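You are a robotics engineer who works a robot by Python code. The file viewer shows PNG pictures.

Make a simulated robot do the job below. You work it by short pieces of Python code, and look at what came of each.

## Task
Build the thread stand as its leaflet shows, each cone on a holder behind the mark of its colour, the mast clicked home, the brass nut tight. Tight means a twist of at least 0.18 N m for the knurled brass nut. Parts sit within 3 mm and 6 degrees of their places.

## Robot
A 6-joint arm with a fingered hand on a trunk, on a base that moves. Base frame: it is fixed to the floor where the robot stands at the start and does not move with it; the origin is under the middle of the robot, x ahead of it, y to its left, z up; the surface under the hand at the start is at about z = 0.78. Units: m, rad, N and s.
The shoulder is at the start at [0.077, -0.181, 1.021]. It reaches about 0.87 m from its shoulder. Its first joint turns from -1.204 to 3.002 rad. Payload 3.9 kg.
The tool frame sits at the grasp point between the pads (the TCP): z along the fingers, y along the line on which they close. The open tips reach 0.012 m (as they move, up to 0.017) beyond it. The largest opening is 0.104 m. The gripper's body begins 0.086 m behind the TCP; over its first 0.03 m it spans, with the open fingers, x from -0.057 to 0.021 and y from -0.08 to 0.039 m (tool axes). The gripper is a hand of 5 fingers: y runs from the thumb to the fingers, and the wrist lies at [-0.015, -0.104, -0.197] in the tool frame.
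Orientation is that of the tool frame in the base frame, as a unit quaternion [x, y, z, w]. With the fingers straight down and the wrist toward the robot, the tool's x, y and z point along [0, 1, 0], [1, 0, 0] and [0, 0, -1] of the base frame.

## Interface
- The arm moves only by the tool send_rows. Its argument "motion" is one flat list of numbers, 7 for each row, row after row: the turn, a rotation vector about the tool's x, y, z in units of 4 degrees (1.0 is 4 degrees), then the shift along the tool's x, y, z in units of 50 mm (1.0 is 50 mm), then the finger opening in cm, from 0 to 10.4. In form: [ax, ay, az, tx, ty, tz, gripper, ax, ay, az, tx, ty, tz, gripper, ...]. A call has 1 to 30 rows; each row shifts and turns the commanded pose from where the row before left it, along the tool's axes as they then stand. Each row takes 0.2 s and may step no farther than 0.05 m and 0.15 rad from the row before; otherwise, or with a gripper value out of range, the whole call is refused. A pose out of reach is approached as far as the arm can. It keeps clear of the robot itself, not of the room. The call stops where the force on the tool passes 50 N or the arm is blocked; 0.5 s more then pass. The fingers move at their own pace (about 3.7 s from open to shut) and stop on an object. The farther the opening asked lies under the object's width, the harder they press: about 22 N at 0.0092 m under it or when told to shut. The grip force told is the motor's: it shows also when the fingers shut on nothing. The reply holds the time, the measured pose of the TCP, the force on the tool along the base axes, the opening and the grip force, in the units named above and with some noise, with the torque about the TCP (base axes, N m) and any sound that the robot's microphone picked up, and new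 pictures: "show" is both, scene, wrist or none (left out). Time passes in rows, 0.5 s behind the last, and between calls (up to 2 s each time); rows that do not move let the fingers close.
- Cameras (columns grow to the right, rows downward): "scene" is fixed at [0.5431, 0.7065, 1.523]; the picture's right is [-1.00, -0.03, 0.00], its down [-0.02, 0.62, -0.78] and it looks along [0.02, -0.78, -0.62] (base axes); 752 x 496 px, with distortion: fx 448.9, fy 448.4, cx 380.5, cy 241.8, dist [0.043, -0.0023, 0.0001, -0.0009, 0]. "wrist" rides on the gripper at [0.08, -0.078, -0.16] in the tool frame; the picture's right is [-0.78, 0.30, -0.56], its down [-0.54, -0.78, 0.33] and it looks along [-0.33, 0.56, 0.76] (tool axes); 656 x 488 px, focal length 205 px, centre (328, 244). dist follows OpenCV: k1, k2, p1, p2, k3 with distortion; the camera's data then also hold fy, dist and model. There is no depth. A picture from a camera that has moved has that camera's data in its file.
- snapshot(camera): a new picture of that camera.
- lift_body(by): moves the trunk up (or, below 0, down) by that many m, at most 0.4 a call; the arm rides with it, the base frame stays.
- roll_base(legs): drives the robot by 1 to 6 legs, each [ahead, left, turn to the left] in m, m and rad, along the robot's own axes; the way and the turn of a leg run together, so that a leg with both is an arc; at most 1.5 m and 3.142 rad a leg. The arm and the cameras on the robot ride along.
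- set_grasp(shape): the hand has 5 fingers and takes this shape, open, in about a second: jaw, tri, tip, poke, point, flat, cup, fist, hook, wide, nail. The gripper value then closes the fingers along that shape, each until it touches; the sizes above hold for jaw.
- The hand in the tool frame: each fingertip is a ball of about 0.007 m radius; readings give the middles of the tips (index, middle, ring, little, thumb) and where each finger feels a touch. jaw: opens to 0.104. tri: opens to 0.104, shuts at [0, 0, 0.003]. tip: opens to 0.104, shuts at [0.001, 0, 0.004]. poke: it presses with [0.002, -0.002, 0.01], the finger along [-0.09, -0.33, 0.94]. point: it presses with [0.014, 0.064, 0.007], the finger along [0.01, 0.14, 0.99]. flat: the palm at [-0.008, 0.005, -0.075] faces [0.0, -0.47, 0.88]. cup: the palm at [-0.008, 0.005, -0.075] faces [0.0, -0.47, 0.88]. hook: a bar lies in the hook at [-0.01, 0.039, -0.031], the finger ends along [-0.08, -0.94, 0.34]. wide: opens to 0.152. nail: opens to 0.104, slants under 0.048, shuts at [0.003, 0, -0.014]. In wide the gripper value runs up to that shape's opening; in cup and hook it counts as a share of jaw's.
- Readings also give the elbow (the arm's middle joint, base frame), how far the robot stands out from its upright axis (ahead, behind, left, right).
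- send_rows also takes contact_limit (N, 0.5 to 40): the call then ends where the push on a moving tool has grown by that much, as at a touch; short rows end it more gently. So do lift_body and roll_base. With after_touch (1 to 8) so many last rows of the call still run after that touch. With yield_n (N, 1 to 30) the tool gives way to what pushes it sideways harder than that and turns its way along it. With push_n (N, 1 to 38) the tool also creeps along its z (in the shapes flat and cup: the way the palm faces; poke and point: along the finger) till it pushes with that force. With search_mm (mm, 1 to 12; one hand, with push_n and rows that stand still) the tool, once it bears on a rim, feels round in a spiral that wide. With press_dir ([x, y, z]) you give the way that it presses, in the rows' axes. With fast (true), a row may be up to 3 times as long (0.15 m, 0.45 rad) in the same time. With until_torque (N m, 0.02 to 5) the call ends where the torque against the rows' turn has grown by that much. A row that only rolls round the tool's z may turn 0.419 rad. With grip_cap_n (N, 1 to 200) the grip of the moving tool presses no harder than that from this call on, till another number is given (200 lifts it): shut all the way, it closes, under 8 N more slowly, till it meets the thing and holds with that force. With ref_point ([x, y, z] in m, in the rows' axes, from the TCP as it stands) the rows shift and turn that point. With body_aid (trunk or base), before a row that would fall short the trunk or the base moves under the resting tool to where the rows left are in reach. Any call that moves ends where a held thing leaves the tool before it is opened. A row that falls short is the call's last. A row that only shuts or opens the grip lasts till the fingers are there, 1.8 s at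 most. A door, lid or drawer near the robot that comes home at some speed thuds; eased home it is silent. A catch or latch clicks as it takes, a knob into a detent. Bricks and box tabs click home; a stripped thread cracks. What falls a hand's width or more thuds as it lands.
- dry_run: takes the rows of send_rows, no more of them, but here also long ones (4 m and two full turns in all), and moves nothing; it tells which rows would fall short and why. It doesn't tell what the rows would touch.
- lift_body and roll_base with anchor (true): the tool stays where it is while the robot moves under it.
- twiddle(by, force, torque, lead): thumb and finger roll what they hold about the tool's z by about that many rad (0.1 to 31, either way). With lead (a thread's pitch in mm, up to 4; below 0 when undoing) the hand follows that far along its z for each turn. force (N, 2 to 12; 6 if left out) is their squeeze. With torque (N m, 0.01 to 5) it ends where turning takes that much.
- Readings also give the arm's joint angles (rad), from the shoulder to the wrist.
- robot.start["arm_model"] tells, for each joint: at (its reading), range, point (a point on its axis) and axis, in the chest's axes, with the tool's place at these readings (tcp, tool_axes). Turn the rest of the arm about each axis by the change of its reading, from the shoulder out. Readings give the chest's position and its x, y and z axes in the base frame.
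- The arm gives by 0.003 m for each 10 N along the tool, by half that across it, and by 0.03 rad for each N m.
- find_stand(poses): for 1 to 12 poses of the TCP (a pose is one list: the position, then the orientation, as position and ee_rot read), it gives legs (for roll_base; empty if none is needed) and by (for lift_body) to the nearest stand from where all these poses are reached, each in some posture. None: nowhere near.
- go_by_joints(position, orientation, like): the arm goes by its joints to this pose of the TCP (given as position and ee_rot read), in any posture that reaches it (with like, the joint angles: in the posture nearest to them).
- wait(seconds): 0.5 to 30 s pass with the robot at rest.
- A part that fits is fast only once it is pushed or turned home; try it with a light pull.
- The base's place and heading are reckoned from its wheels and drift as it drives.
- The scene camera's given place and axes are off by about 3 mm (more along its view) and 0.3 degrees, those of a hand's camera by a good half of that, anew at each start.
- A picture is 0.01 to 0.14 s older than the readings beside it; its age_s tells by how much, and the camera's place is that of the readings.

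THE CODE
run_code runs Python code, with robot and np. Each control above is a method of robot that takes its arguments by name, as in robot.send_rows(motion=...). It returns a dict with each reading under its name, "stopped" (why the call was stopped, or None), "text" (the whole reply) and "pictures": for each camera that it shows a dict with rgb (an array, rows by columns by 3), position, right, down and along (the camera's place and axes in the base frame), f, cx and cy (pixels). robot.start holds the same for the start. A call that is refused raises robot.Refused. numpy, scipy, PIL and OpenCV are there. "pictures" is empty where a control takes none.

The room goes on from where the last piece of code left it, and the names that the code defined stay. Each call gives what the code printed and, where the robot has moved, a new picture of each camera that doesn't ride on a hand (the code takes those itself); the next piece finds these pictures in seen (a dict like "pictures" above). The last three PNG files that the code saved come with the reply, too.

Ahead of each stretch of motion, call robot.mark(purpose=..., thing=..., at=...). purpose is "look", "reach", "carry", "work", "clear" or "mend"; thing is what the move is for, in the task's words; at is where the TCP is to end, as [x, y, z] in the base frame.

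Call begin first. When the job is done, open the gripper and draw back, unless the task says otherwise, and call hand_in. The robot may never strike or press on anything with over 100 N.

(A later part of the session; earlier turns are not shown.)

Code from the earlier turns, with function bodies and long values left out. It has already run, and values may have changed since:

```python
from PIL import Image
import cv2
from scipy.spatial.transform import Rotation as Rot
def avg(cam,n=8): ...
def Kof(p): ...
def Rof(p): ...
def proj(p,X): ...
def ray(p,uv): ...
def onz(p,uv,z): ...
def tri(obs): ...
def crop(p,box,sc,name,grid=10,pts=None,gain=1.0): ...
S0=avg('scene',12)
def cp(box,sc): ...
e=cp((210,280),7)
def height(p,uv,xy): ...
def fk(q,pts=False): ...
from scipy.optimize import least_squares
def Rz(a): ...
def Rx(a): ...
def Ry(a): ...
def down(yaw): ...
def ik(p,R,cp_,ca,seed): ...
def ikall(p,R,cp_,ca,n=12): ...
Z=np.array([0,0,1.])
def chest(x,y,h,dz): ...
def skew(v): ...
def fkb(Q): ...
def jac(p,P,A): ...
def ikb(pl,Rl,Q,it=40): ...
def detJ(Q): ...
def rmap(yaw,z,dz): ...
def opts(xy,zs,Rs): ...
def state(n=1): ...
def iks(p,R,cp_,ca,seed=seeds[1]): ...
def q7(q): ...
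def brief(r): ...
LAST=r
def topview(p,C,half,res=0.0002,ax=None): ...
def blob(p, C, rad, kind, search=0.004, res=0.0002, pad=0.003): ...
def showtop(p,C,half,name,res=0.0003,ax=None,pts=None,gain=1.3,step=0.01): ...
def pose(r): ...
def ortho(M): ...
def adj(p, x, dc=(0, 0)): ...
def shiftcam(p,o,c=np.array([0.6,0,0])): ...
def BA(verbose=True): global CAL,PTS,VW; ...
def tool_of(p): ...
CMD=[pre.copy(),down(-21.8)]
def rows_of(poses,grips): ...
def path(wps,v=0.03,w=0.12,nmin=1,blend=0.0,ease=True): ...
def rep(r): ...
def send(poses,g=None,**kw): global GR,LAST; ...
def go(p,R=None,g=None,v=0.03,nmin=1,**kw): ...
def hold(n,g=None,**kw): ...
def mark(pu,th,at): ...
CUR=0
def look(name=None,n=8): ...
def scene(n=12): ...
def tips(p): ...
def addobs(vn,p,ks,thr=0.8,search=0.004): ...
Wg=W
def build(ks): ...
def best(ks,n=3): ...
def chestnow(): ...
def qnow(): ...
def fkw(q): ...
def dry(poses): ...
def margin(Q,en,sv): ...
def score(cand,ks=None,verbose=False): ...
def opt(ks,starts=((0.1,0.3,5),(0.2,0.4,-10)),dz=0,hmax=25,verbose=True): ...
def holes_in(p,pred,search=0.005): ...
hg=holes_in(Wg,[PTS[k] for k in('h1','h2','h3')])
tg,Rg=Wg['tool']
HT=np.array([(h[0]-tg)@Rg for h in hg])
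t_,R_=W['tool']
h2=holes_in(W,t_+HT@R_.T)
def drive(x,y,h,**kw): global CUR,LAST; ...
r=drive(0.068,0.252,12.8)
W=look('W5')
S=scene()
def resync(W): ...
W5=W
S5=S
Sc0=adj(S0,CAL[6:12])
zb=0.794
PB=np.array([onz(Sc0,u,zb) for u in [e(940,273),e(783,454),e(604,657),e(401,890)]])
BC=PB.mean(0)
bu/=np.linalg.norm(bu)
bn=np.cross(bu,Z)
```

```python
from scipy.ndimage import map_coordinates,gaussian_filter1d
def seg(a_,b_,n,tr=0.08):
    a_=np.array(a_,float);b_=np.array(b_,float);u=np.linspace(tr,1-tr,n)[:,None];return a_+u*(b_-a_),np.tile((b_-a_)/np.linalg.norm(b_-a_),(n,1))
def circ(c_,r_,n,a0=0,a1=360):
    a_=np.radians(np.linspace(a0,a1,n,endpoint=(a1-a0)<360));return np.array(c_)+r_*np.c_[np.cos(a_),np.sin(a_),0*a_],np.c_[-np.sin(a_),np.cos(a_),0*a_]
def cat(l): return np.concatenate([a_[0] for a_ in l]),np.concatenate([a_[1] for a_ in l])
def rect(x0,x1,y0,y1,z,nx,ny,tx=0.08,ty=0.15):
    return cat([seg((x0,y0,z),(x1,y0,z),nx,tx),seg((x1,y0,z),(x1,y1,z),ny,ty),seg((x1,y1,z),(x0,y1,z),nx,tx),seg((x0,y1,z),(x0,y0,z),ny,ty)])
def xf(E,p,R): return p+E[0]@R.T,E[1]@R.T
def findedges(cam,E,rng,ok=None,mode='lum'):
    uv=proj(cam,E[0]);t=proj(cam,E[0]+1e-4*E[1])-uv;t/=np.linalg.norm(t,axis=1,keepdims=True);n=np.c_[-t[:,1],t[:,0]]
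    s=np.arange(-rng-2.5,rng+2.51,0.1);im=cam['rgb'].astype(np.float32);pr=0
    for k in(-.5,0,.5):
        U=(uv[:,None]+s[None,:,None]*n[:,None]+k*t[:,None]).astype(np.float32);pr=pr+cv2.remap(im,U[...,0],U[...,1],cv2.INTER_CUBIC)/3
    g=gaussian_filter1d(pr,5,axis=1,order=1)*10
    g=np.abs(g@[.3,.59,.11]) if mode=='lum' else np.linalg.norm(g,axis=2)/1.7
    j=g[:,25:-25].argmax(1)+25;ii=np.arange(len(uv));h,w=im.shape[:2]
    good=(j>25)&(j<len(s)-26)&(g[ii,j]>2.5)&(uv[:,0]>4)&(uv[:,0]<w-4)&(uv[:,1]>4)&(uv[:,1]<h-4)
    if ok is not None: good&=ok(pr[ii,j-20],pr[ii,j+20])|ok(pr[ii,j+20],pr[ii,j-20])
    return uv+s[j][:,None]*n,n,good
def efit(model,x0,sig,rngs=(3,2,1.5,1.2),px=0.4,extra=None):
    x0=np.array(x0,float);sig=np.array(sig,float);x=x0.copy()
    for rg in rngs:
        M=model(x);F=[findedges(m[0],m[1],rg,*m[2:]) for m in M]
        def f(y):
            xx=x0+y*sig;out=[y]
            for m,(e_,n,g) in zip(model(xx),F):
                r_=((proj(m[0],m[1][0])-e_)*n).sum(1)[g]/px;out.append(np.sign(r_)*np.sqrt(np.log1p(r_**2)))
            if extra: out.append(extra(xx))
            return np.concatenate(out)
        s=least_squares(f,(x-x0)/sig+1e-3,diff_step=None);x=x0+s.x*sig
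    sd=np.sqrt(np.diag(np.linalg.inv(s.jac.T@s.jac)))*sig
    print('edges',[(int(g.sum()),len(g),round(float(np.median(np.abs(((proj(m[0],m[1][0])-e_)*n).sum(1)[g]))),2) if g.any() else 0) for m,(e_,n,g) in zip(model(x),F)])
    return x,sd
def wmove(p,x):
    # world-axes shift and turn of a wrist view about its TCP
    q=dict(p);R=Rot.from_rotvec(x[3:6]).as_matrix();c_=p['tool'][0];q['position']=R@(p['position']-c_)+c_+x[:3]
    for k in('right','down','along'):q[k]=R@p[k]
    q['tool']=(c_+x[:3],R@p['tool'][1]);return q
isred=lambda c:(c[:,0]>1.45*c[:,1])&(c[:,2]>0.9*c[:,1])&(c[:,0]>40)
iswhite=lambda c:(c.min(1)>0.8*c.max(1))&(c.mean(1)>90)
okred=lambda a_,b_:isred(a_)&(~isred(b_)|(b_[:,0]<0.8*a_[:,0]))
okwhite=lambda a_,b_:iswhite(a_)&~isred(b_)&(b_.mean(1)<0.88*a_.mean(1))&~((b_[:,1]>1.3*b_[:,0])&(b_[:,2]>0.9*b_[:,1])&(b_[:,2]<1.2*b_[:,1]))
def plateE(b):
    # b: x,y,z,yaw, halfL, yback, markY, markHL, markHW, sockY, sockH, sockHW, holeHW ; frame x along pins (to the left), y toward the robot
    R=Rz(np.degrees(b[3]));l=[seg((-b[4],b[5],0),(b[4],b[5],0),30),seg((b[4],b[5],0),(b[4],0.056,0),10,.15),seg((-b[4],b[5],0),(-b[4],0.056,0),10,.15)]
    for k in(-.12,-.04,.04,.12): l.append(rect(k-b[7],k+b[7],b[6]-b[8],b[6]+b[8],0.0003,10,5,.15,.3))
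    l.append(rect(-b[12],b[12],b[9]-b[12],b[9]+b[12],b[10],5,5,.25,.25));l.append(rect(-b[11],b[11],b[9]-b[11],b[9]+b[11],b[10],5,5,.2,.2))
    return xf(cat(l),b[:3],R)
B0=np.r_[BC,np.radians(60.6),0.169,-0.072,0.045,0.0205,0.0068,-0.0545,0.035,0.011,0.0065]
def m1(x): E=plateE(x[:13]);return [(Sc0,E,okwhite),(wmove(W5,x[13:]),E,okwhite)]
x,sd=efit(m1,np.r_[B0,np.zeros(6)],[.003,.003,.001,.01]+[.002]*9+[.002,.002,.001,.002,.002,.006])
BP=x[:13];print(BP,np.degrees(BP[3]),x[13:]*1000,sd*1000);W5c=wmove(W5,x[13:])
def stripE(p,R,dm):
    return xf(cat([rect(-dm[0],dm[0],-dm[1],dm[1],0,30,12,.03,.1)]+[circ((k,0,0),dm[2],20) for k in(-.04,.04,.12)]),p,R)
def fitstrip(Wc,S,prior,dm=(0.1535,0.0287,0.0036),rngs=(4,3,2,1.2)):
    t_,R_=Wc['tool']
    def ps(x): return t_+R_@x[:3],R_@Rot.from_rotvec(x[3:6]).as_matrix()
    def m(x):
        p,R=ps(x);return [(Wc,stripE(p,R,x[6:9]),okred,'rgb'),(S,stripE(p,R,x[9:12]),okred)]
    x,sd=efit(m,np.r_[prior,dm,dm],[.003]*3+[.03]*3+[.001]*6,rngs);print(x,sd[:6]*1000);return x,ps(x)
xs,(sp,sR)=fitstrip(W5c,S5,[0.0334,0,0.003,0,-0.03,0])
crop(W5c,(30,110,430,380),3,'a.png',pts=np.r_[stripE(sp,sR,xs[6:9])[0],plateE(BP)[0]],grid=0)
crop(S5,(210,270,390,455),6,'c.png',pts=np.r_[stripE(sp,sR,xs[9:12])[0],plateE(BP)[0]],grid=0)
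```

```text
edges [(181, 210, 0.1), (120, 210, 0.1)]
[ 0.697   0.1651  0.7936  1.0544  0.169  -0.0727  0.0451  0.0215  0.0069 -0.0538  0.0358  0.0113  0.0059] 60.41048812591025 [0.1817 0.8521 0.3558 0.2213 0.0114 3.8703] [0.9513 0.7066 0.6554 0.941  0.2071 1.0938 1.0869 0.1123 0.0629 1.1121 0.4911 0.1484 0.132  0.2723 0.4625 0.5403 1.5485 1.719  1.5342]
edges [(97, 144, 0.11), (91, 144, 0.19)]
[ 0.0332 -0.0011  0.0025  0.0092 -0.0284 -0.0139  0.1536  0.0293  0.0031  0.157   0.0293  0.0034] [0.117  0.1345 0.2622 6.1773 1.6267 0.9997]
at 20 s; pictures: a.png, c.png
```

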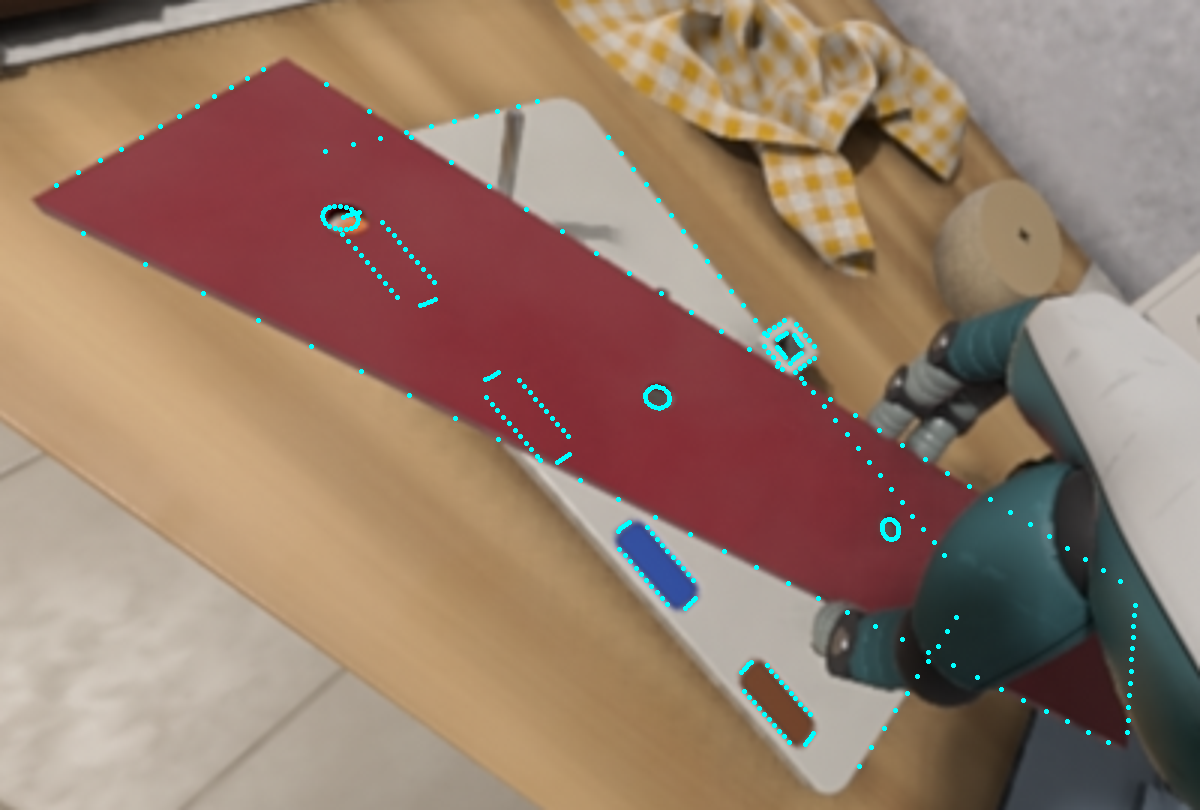

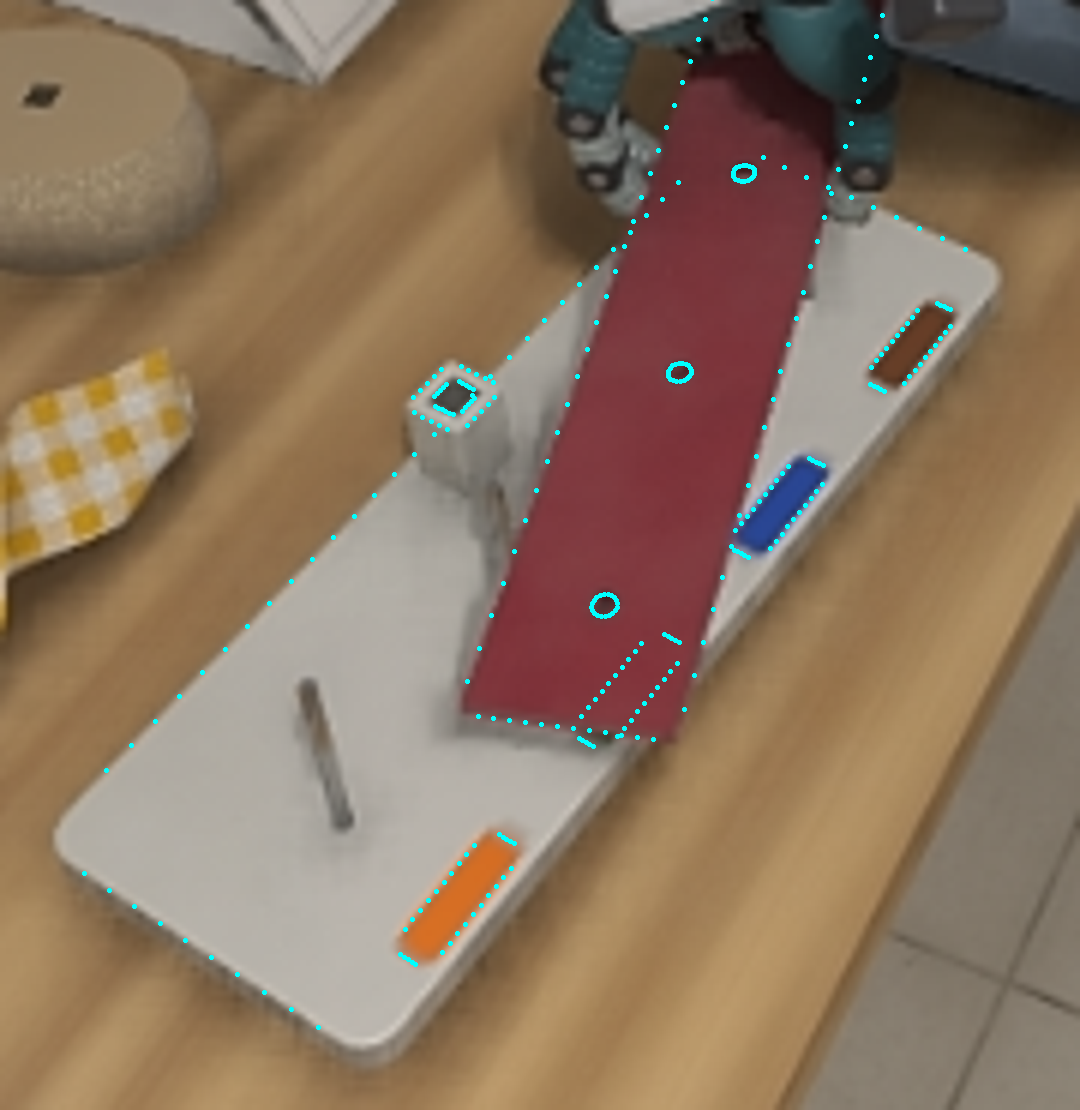

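```python
def cyl(cam,c_,r_,z0,z1,n=8,r1=None):
    v=cam['position']-c_;a_=np.arctan2(v[1],v[0]);s=np.array([-np.sin(a_),np.cos(a_),0]);r1=r_ if r1 is None else r1
    return cat([seg(c_+k*r_*s+Z*z0,c_+k*r1*s+Z*z1,n,0) for k in(1,-1)]),np.degrees(a_)
def pinpos(b): return np.array([b[:3]+k*Rz(np.degrees(b[3]))[:,0] for k in(-.12,-.04,.04,.12)])
def pinE(cam,b,r_,h,which,z0=0.003,foot=True):
    l=[]
    for i in which:
        c_=pinpos(b)[i];E,a_=cyl(cam,c_,r_,z0,h-0.003,10);l+=[E,circ(c_+Z*h,r_,4,a_+140,a_+220)]
        if foot:l.append(circ(c_,r_,4,a_-50,a_+50))
    return cat(l)
def m1(x):
    E=plateE(x[:13]);Wc=wmove(W5,x[13:19])
    return [(Sc0,E,okwhite),(Wc,E,okwhite),(Sc0,pinE(Sc0,x,x[19],x[21],range(4)),okwhite),(S5,pinE(S5,x,x[19],x[21],[3]),okwhite),(Wc,pinE(Wc,x,x[20],x[21],[2,3]),okwhite)]
x,sd=efit(m1,np.r_[B0,np.zeros(6),.0027,.0025,.068],[.003,.003,.001,.01]+[.002]*9+[.002,.002,.001,.002,.002,.006]+[.0005,.0005,.002],rngs=(2,1.5,1,1))
BP=x[:13];print(BP,np.degrees(BP[3]),x[13:]*1000,sd*1000);W5c=wmove(W5,x[13:19]);PH=x[21]
def stripE(p,R,dm,cam):
    c_=(cam['position']-p)@R;L,Wd,r_=dm;th=0.003
    zs=[th*(c_[1]<-Wd),th*(c_[0]>L),th*(c_[1]>Wd),th*(c_[0]<-L)]
    return xf(cat([seg((-L,-Wd,zs[0]),(L,-Wd,zs[0]),30,.03),seg((L,-Wd,zs[1]),(L,Wd,zs[1]),12),seg((L,Wd,zs[2]),(-L,Wd,zs[2]),30,.03),seg((-L,Wd,zs[3]),(-L,-Wd,zs[3]),12)]+[circ((k,0,0),r_,20) for k in(-.04,.04,.12)]),p,R)
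def fitstrip(Wc,S,prior,dm=(0.1535,0.0285,0.0036),rngs=(4,3,2,1.2)):
    t_,R_=Wc['tool']
    def ps(x): return t_+R_@x[:3],R_@Rot.from_rotvec(x[3:6]).as_matrix()
    def m(x):
        p,R=ps(x);return [(Wc,stripE(p,R,x[6:9],Wc),okred,'rgb'),(S,stripE(p,R,x[9:12],S),okred)]
    x,sd=efit(m,np.r_[prior,dm,dm],[.003]*3+[.03]*3+[.001,.001,.0002]*2,rngs);print(x,sd[:6]*1000);return x,ps(x)
xs,(sp,sR)=fitstrip(W5c,S5,[0.0326,-0.001,0.0025,0,-0.03,-0.013],rngs=(1.5,1.5,1,1))
def multi(files,name):
    ims=[Image.open(f) for f in files];I=Image.new('RGB',(sum(i.width for i in ims),max(i.height for i in ims)));x_=0
    for i in ims: I.paste(i,(x_,0));x_+=i.width
    I.save(name)
def around(p,C,h,sc,name,**kw):
    u,v=np.round(proj(p,C)[0]).astype(int);crop(p,(u-h,v-h,u+h,v+h),sc,name,**kw)
for i,k in enumerate((.12,.04,-.04)): around(W5c,sp+k*sR[:,0],12,18,'/tmp/t%d.png'%i,pts=stripE(sp,sR,xs[6:9],W5c)[0],gain=1.4)
multi(['/tmp/t%d.png'%i for i in range(3)],'a.png')
for i,k in enumerate((.12,.04,-.04)): around(S5,sp+k*sR[:,0],8,27,'/tmp/t%d.png'%i,pts=stripE(sp,sR,xs[9:12],S5)[0],gain=1.4)
multi(['/tmp/t%d.png'%i for i in range(3)],'b.png')
```

```text
edges [(187, 210, 0.1), (120, 210, 0.1), (94, 112, 0.11), (28, 28, 0.1), (15, 56, 0.09)]
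[ 0.6966  0.1642  0.7932  1.0549  0.1694 -0.0729  0.045   0.0214  0.0069 -0.0546  0.0349  0.0114  0.0059] 60.43973022379711 [-0.3708  0.0721  0.4284  0.0727 -0.6994  5.0161  2.8314  2.7656 68.1732] [0.16   0.3975 0.5618 0.7909 0.1987 0.2286 0.1721 0.1268 0.0633 0.3638 0.4834 0.1507 0.1382 0.2381 0.4072 0.504  1.5085 1.635  1.3465 0.0799 0.1069
 0.3968]
edges [(109, 144, 0.1), (93, 144, 0.17)]
[ 0.0328  0.0001  0.0039  0.0137 -0.0283 -0.0137  0.1549  0.0292  0.0037  0.1556  0.0291  0.0035] [0.0851 0.1004 0.1648 5.6362 1.5634 0.9472]
at 20 s; pictures: t1.png, t2.png, b.png
```

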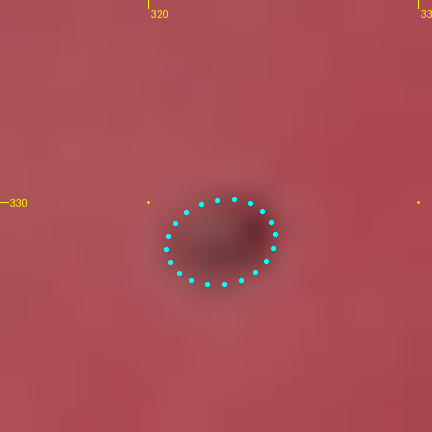

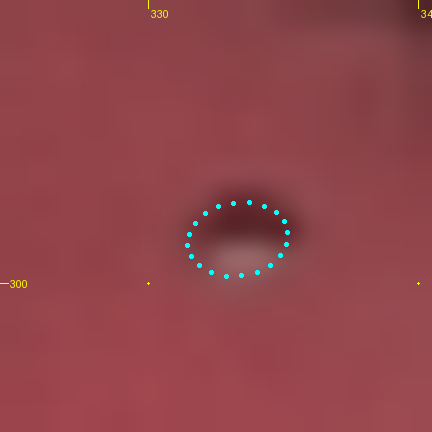

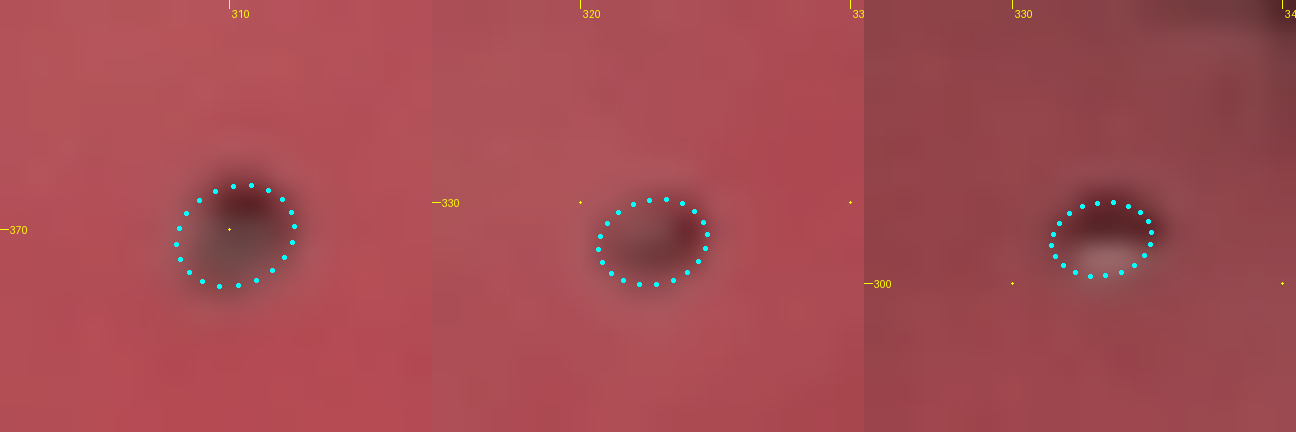

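```python
def cmd_for(Wc,objp,objR,desp,desR):
    # command that takes a held thing from its measured pose to the wanted one
    t_,R_=Wc['tool'];D=desR@objR.T;t2=desp+D@(t_-objp);R2=D@R_
    return CMD[0]+OFFR@(t2-t_),CMD[1]@R_.T@R2
OFFR=np.eye(3)
def zooms(p,Cs,h,sc,name,**kw):
    fs=[]
    for i,C in enumerate(Cs): around(p,C,h,sc,'/tmp/t%d.bmp'%i,**kw);fs.append('/tmp/t%d.bmp'%i)
    multi(fs,name)
RB=down(np.degrees(BP[3])-90)
tp,tR=cmd_for(W5c,sp,sR,BP[:3]+Z*(PH+0.007),RB)
ps=path([(tp+Z*0.012,tR),(tp,tR)],v=0.015,w=0.06,blend=0.01);print(dry(ps))
r=send(ps)
W=look('W6');S=scene()
def locW(W,extra=None,rngs=(3,2,1.2,1),sig=[.002,.002,.0008,.0015,.0015,.005]):
    def m(x):
        Wc=wmove(W,x);return [(Wc,plateE(BP),okwhite)]+(extra(Wc) if extra else [])
    x,sd=efit(m,np.zeros(6),sig,rngs);print('loc',x*1000,sd*1000);return wmove(W,x)
Wc=locW(W)
xs,(sp,sR)=fitstrip(Wc,S,xs[:6],dm=(.155,.029,.0036),rngs=(1.5,1.5,1,1))
print('hole-pin',(np.array([sp+k*sR[:,0] for k in(-.12,-.04,.04,.12)])-pinpos(BP)-Z*PH)@RB*1000)
crop(Wc,(30,90,430,420),3,'a.png',pts=plateE(BP)[0],grid=0)
pt=np.concatenate([circ(c_+Z*PH,0.0027,12)[0] for c_ in pinpos(BP)])
zooms(Wc,[sp+k*sR[:,0] for k in(.12,.04,-.04)],12,18,'b.png',pts=pt,gain=1.4)
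crop(S,(210,270,390,455),6,'c.png',grid=0)
```

```text
ok
t 22.7 pos [0.6806 0.1328 0.8712] err mm [ 0.3 -2.5 -0.2] mrad [-4.3 -3.7 -2.8] {'stopped': None, 'force': [0.5, 0.2, -0.5], 'moment': [-0.01, 0.0, 0.01], 'finger_gap': 0.0524, 'finger_force': 9.9, 'touch': [[0.0084, 0.0292, 0.0038], [-0.009, 0.0292, 0.0035], None, None, [-0.0012, -0.0288, 0.0026]], 'joint angles': [0.436, -0.099, 0.0, 1.34, -0.55, -1.281, 0.82], "joints allow a turn about the tool's z of": [1.396, -2.443]}
cam-tool minus cmd [ 0.4 -1.7  0.1] [ 0.6 -4.  -0.3]
edges [(102, 210, 0.1)]
loc [ 0.2938  0.9778 -0.4815  0.1247 -0.2414  2.9532] [0.1415 0.1765 0.2182 1.3515 1.4287 0.6268]
edges [(100, 144, 0.09), (81, 144, 0.2)]
[ 0.033   0.0001  0.0038  0.0092 -0.0293 -0.0128  0.1551  0.0292  0.0036  0.1552  0.0294  0.0036] [0.104  0.1189 0.2063 5.6899 1.9298 1.0081]
hole-pin [[-0.4032  1.3696 -6.7576]
 [-0.4036  1.6078 -6.8307]
 [-0.404   1.8459 -6.9039]
 [-0.4044  2.084  -6.9771]]
at 23 s; pictures: scene, a.png, b.png, c.png
```

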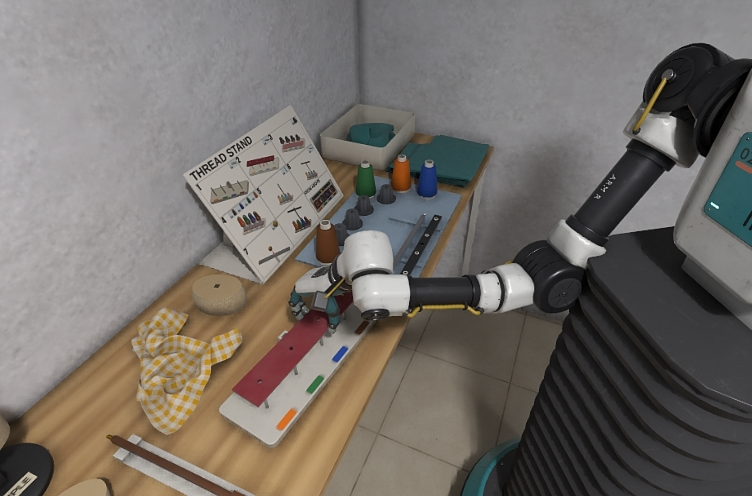

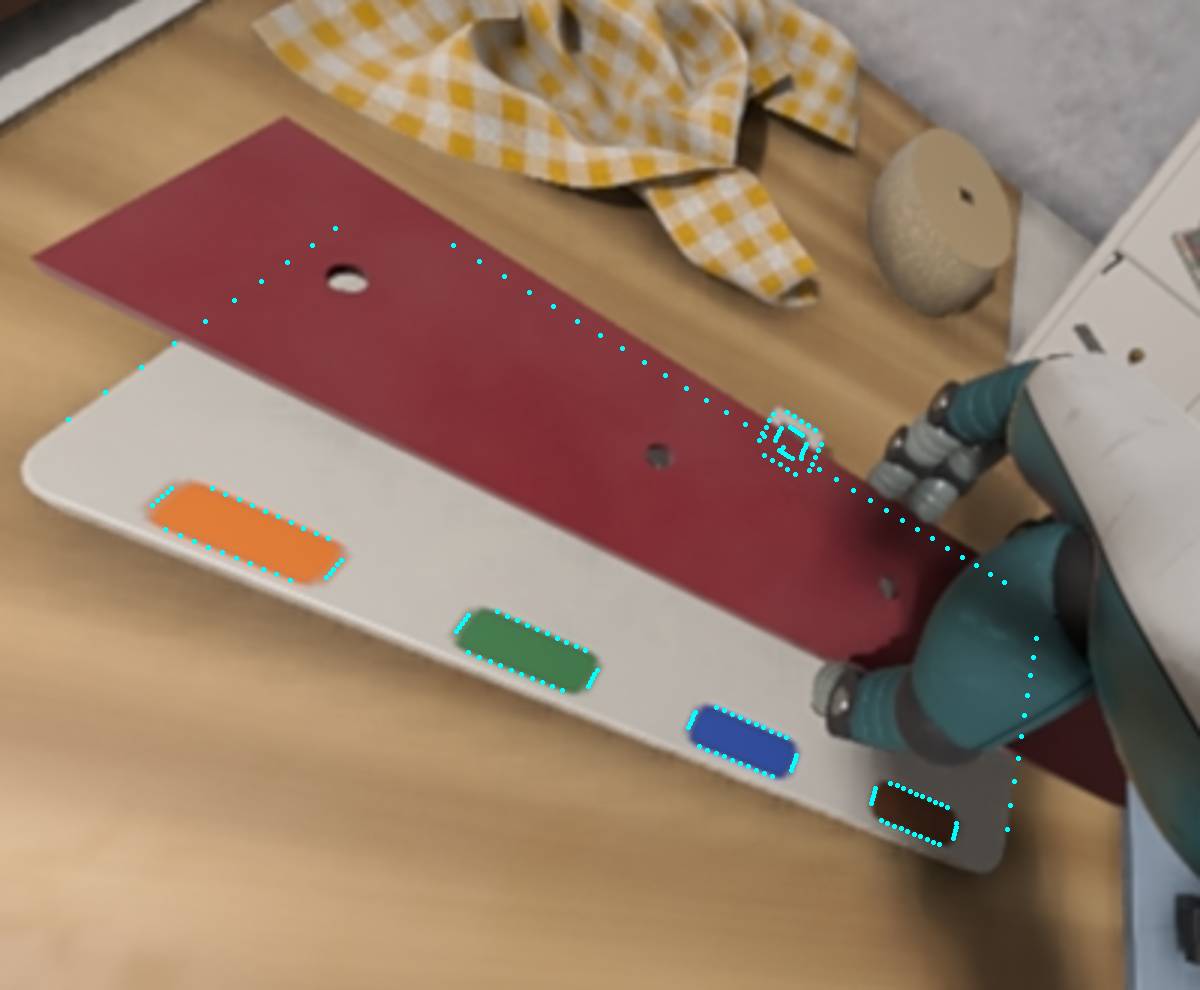

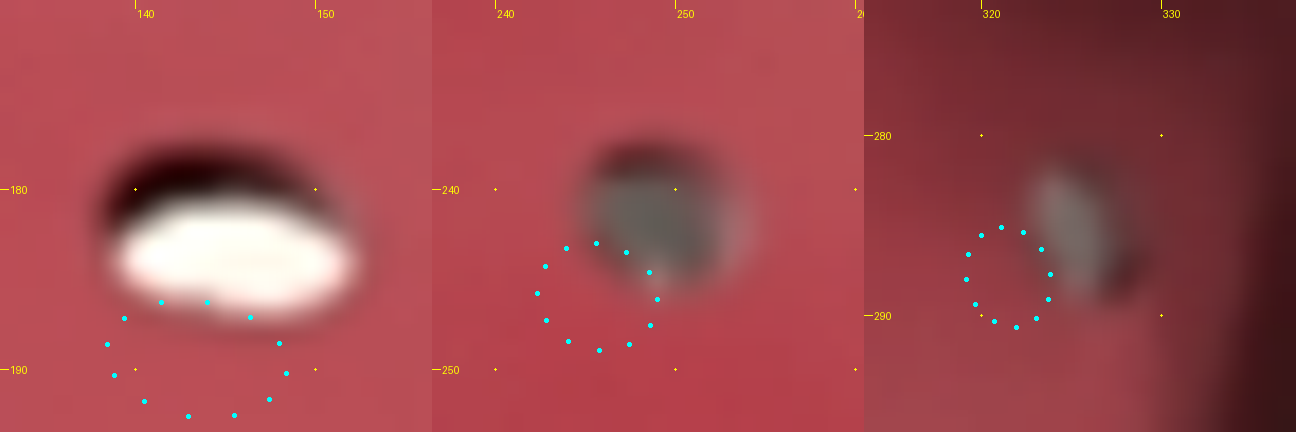

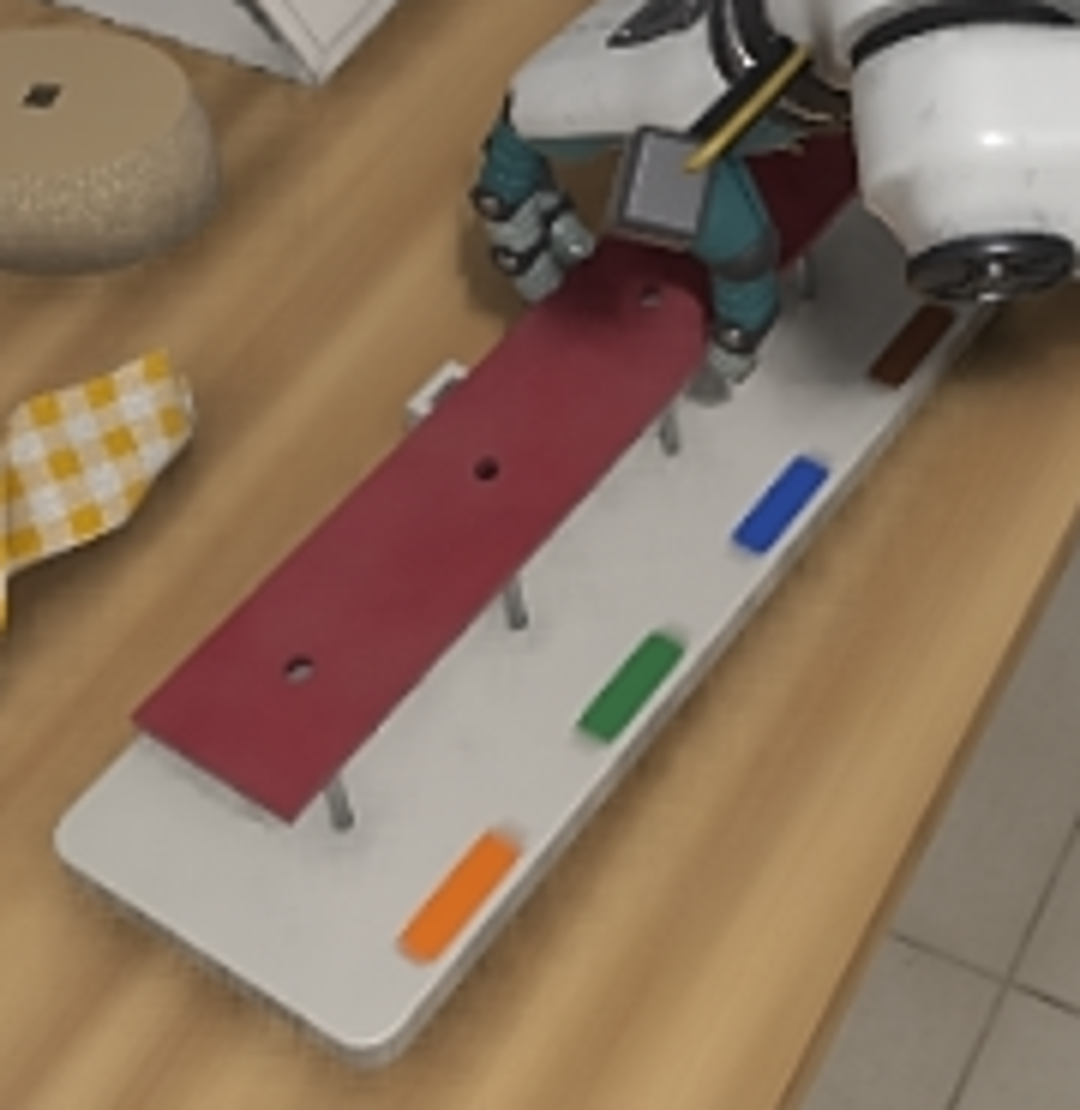

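```python
tp,tR=cmd_for(Wc,sp,sR,BP[:3]+Z*(PH+0.003),RB)
r=send([(tp+Z*0.002,tR),(tp,tR)],contact_limit=2.5)
def chk():
    global W,S,Wc,xs,sp,sR
    W=look();S=scene();Wc=locW(W)
    xs,(sp,sR)=fitstrip(Wc,S,xs[:6],dm=(.155,.029,.0036),rngs=(2.5,1.5,1,1))
    print('hole-pin',(np.array([sp+k*sR[:,0] for k in(-.12,-.04,.04,.12)])-pinpos(BP)-Z*PH)@RB*1000)
    zooms(Wc,[sp+k*sR[:,0] for k in(.12,.04,-.04)],12,18,'b.png',pts=pt,gain=1.4)
    crop(S,(210,270,390,455),5,'c.png',grid=0)
chk()
```

```text
t 23.5 pos [0.6799 0.1352 0.867 ] err mm [ 0.8 -1.3 -0.6] mrad [-4.6 -0.3 -3.9] {'stopped': None, 'force': [0.9, -0.2, 0.1], 'moment': [0.0, -0.01, 0.05], 'finger_gap': 0.0524, 'finger_force': 10.6, 'touch': [[0.0086, 0.0293, 0.0035], [-0.0088, 0.0287, 0.004], None, None, [0.0001, -0.0293, 0.0032]], 'joint angles': [0.438, -0.103, 0.0, 1.332, -0.55, -1.281, 0.82], "joints allow a turn about the tool's z of": [1.396, -2.443]}
cam-tool minus cmd [ 0.1 -1.7 -0.5] [-3.  -0.9 -2.5]
edges [(113, 210, 0.1)]
loc [ 0.1585  0.8438 -0.7104 -1.3373 -0.0359  3.2771] [0.1164 0.1387 0.2186 1.3495 1.396  0.6347]
edges [(113, 144, 0.14), (103, 144, 0.19)]
[ 0.0331  0.0002  0.004   0.0191 -0.0422 -0.0066  0.1545  0.0292  0.0035  0.1557  0.0296  0.0034] [0.0897 0.1123 0.1901 6.0409 1.8251 0.9983]
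hole-pin [[-0.19   -1.0334 -4.1106]
 [-0.2068 -0.399  -2.6021]
 [-0.2235  0.2353 -1.0937]
 [-0.2402  0.8697  0.4147]]
at 24 s; pictures: scene, b.png, c.png
```

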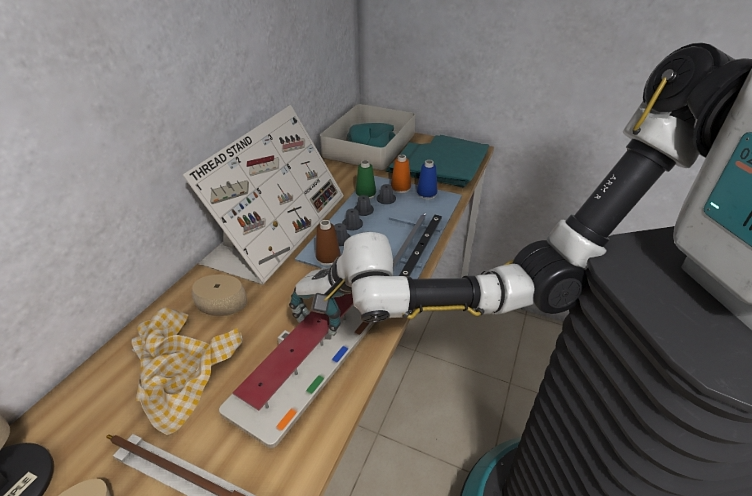

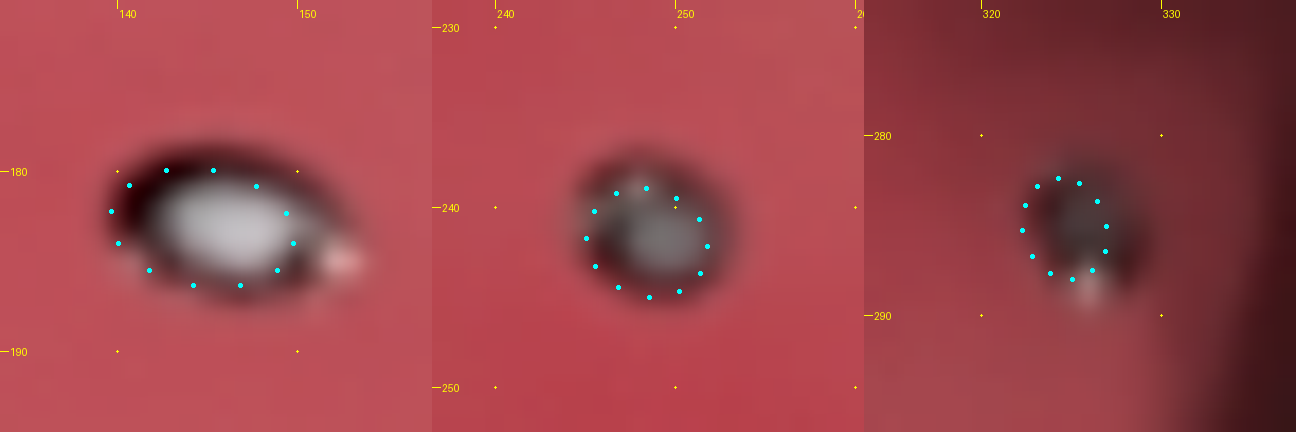

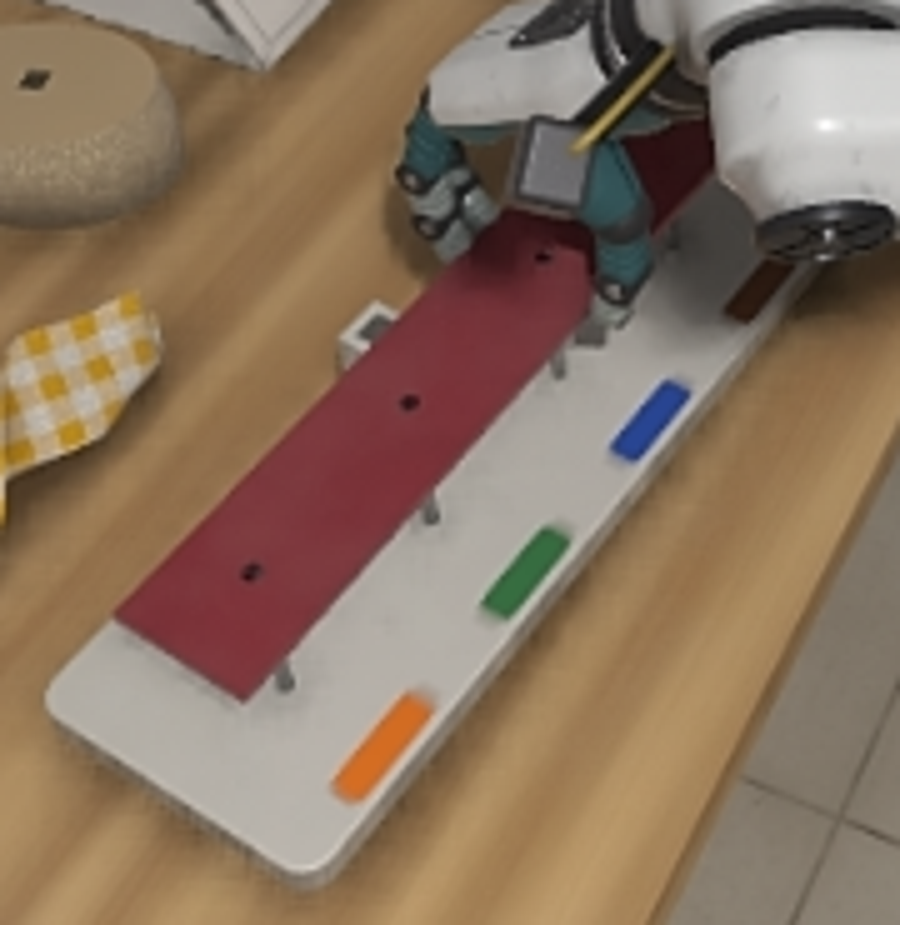

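```python
c_=sp+0.04*sR[:,0];D=Rz(0.4);tp=c_+D@(CMD[0]-c_);tR=D@CMD[1]
print((D@(-0.16*sR[:,0])+0.16*sR[:,0])@RB)
r=send([(tp,tR),(tp-Z*0.001,tR),(tp-Z*0.002,tR)],contact_limit=2.5)
chk()
```

```text
[-0.      0.0011  0.    ]
t 24.6 pos [0.6792 0.1339 0.8667] err mm [-0.3 -2.3  1.1] mrad [-3.9  2.3 -3.7] {'stopped': None, 'force': [0.5, 0.3, 0.6], 'moment': [0.01, -0.01, 0.01], 'finger_gap': 0.0524, 'finger_force': 10.0, 'touch': [[0.0083, 0.0286, 0.0036], [-0.0095, 0.0292, 0.0031], None, None, [-0.0001, -0.0286, 0.002]], 'joint angles': [0.435, -0.099, 0.0, 1.33, -0.543, -1.276, 0.813], "joints allow a turn about the tool's z of": [1.396, -2.269]}
cam-tool minus cmd [ 0.2 -0.9 -0.1] [-4.7 -0.3 -3.3]
edges [(120, 210, 0.11)]
loc [-0.4543  0.0014 -0.3064  0.5971 -0.4213  5.9653] [0.1153 0.1518 0.2616 1.414  1.39   0.6304]
edges [(107, 144, 0.1), (102, 144, 0.11)]
[ 0.0335  0.      0.0041  0.015  -0.0614 -0.0016  0.1543  0.029   0.0034  0.1555  0.0293  0.0034] [0.095  0.1167 0.2046 5.8305 1.9016 0.9641]
hole-pin [[-0.0865 -1.0479 -4.9952]
 [-0.1448 -0.718  -1.96  ]
 [-0.2031 -0.388   1.0753]
 [-0.2614 -0.058   4.1105]]
at 25 s; pictures: scene, b.png, c.png
```

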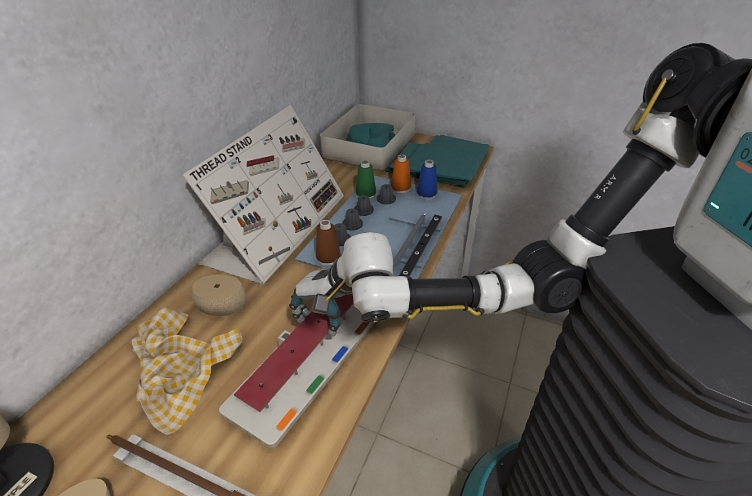

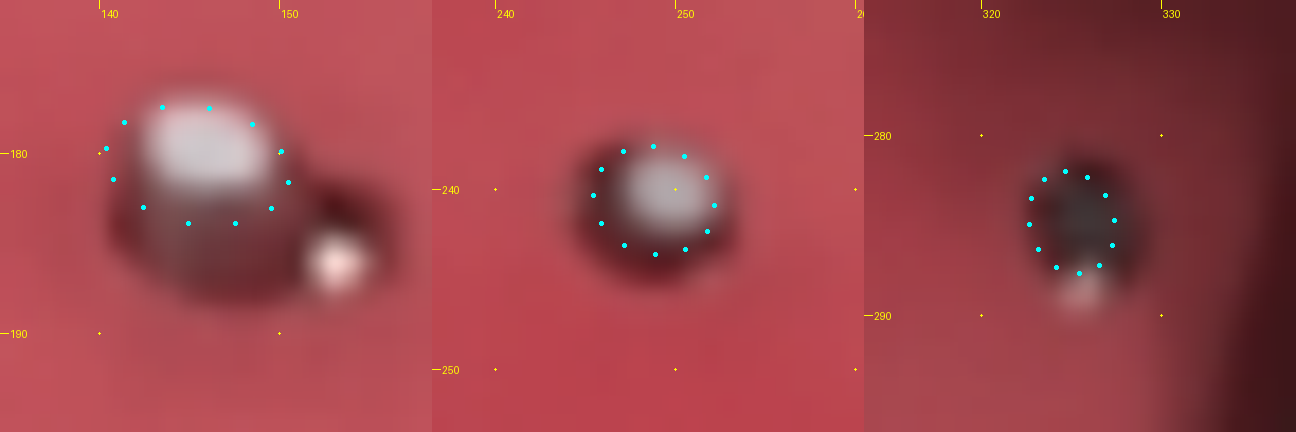

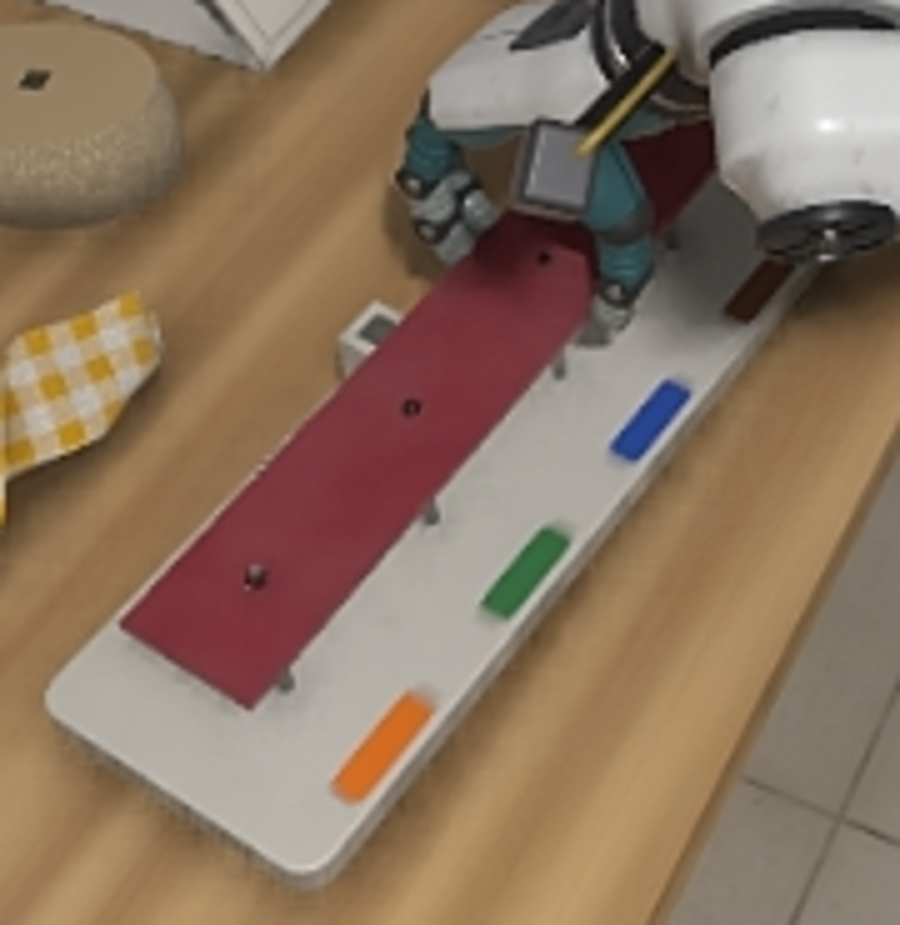

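```python
tp=CMD[0]+RB@np.array([-0.0001,0.0012,0]);tR=Rz(0.25)@CMD[1]
r=send([(tp,tR),(tp-Z*0.0005,tR)],contact_limit=2.5)
chk()
```

```text
t 25.4 pos [0.6802 0.1333 0.8661] err mm [-0.3 -2.2  1. ] mrad [-3.9  2.3 -8. ] {'stopped': None, 'force': [-0.3, -0.2, 0.4], 'moment': [0.01, 0.0, 0.03], 'finger_gap': 0.0524, 'finger_force': 10.6, 'touch': [[0.0074, 0.0284, 0.0043], [-0.009, 0.0293, 0.0044], None, None, [-0.0001, -0.0288, 0.003]], 'joint angles': [0.436, -0.094, 0.0, 1.325, -0.538, -1.272, 0.815], "joints allow a turn about the tool's z of": [1.396, -2.269]}
cam-tool minus cmd [ 1.2 -3.3 -1.3] [-2.8 -0.7 -4.6]
edges [(114, 210, 0.1)]
loc [-1.4879  1.4896 -0.5752 -1.3776  0.1323  3.1247] [0.1119 0.1349 0.217  1.3429 1.3946 0.615 ]
edges [(106, 144, 0.12), (101, 144, 0.19)]
[ 0.0332 -0.0002  0.0028  0.0171 -0.0266 -0.0071  0.1543  0.0291  0.0035  0.1556  0.0295  0.0034] [0.104  0.1101 0.2    5.8196 1.6831 0.9245]
hole-pin [[-1.4753  1.05   -0.1668]
 [-1.4759  0.917   0.0982]
 [-1.4764  0.784   0.3631]
 [-1.477   0.651   0.628 ]]
at 25 s; pictures: scene, b.png, c.png
```

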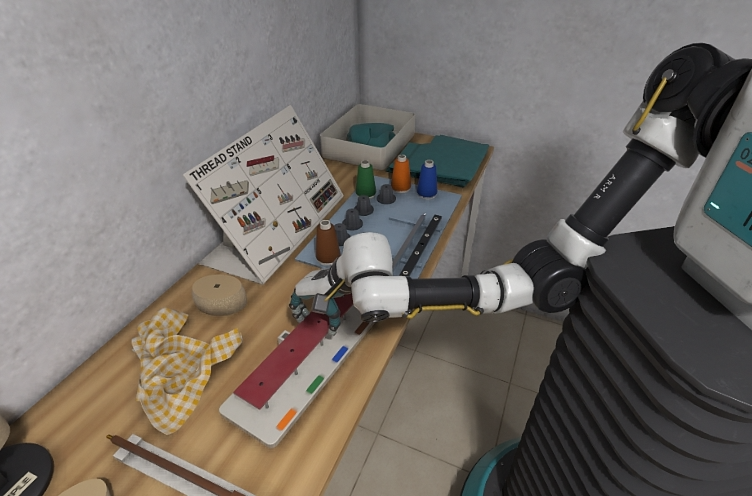

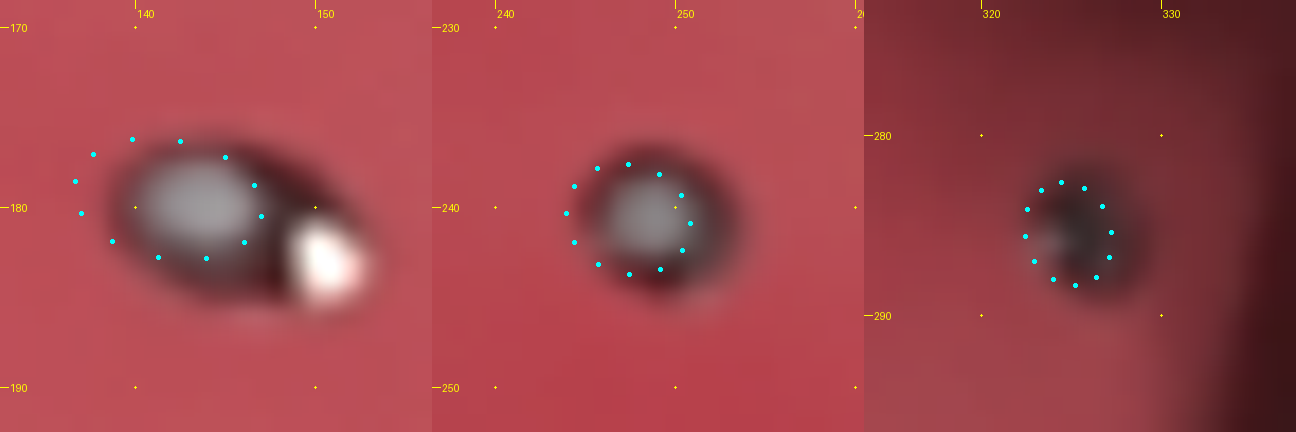

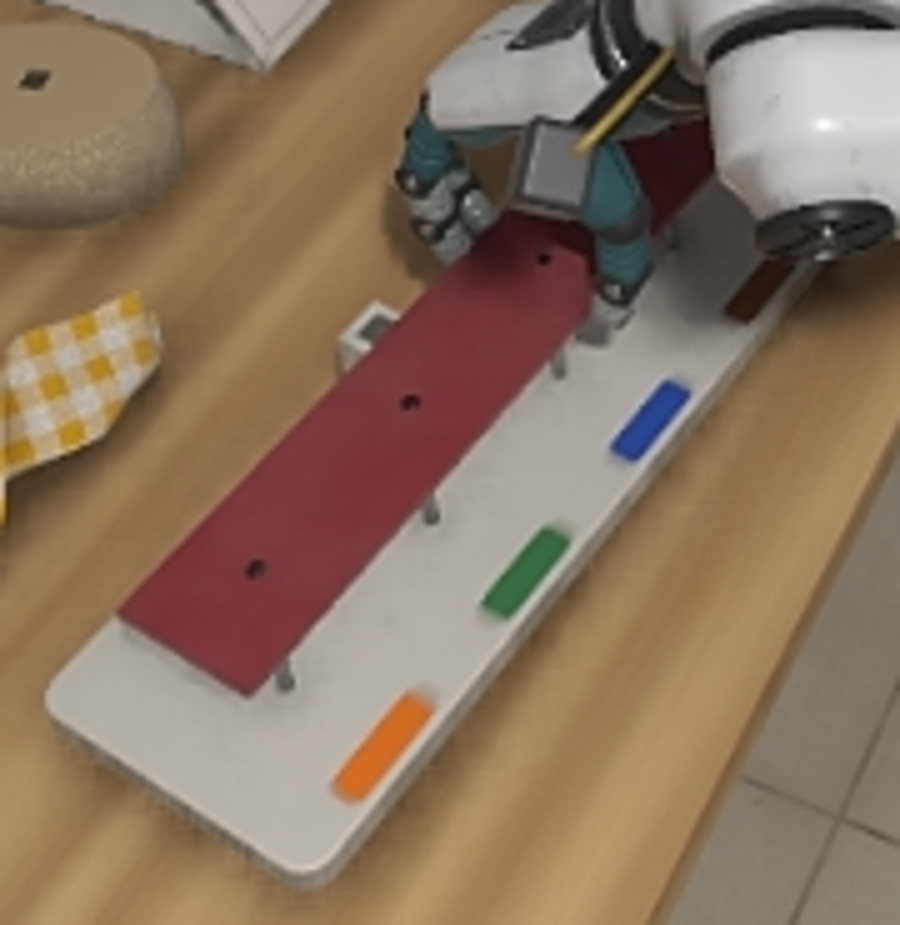

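```python
tp=CMD[0]+RB@np.array([0.0007,-0.0003,0])
r=send([(tp-Z*0.002,CMD[1])]+[(tp-Z*k,CMD[1]) for k in np.linspace(0.006,0.059,12)],contact_limit=3)
chk()
```

```text
t 28.1 pos [0.6819 0.1349 0.8248] err mm [0. 0. 0.] mrad [0. 0. 0.] {'stopped': "stopped in row 11: the force on the tool changed by as much as was asked; the commanded pose now lies on the row's line, as far along as the tool got", 'force': [-1.1, -0.4, -0.3], 'moment': [-0.01, -0.02, -0.02], 'finger_gap': 0.0523, 'finger_force': 10.1, 'touch': [[0.008, 0.0281, 0.0036], [-0.0094, 0.0278, 0.0039], None, None, [-0.0002, -0.0298, 0.0033]], 'joint angles': [0.424, -0.087, 0.0, 1.206, -0.552, -1.155, 0.876], "joints allow a turn about the tool's z of": [1.047, -2.094], 'stopped in row 11': "the force on the tool changed by as much as was asked; the commanded pose now lies on the row's line, as far along as the tool got"}
cam-tool minus cmd [-0.8  0.3 -1.6] [-2.4 -2.6  1.4]
edges [(139, 210, 0.19)]
loc [ 0.1216  0.5681  0.6058  1.7278 -1.1931  2.7519] [0.0775 0.1107 0.1682 1.1388 1.2042 0.6796]
edges [(73, 144, 0.11), (92, 144, 0.18)]
[ 0.0328 -0.0004  0.005   0.0232 -0.0887 -0.0068  0.155   0.029   0.0037  0.1557  0.0295  0.0034] [ 0.108   0.17    0.3488 13.1658  3.5305  1.8799]
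hole-pin [[ 0.8045  1.2993 34.0626]
 [ 0.6413  0.6316 39.1276]
 [ 0.478  -0.0362 44.1926]
 [ 0.3147 -0.7039 49.2576]]
at 28 s; pictures: scene, b.png, c.png
```

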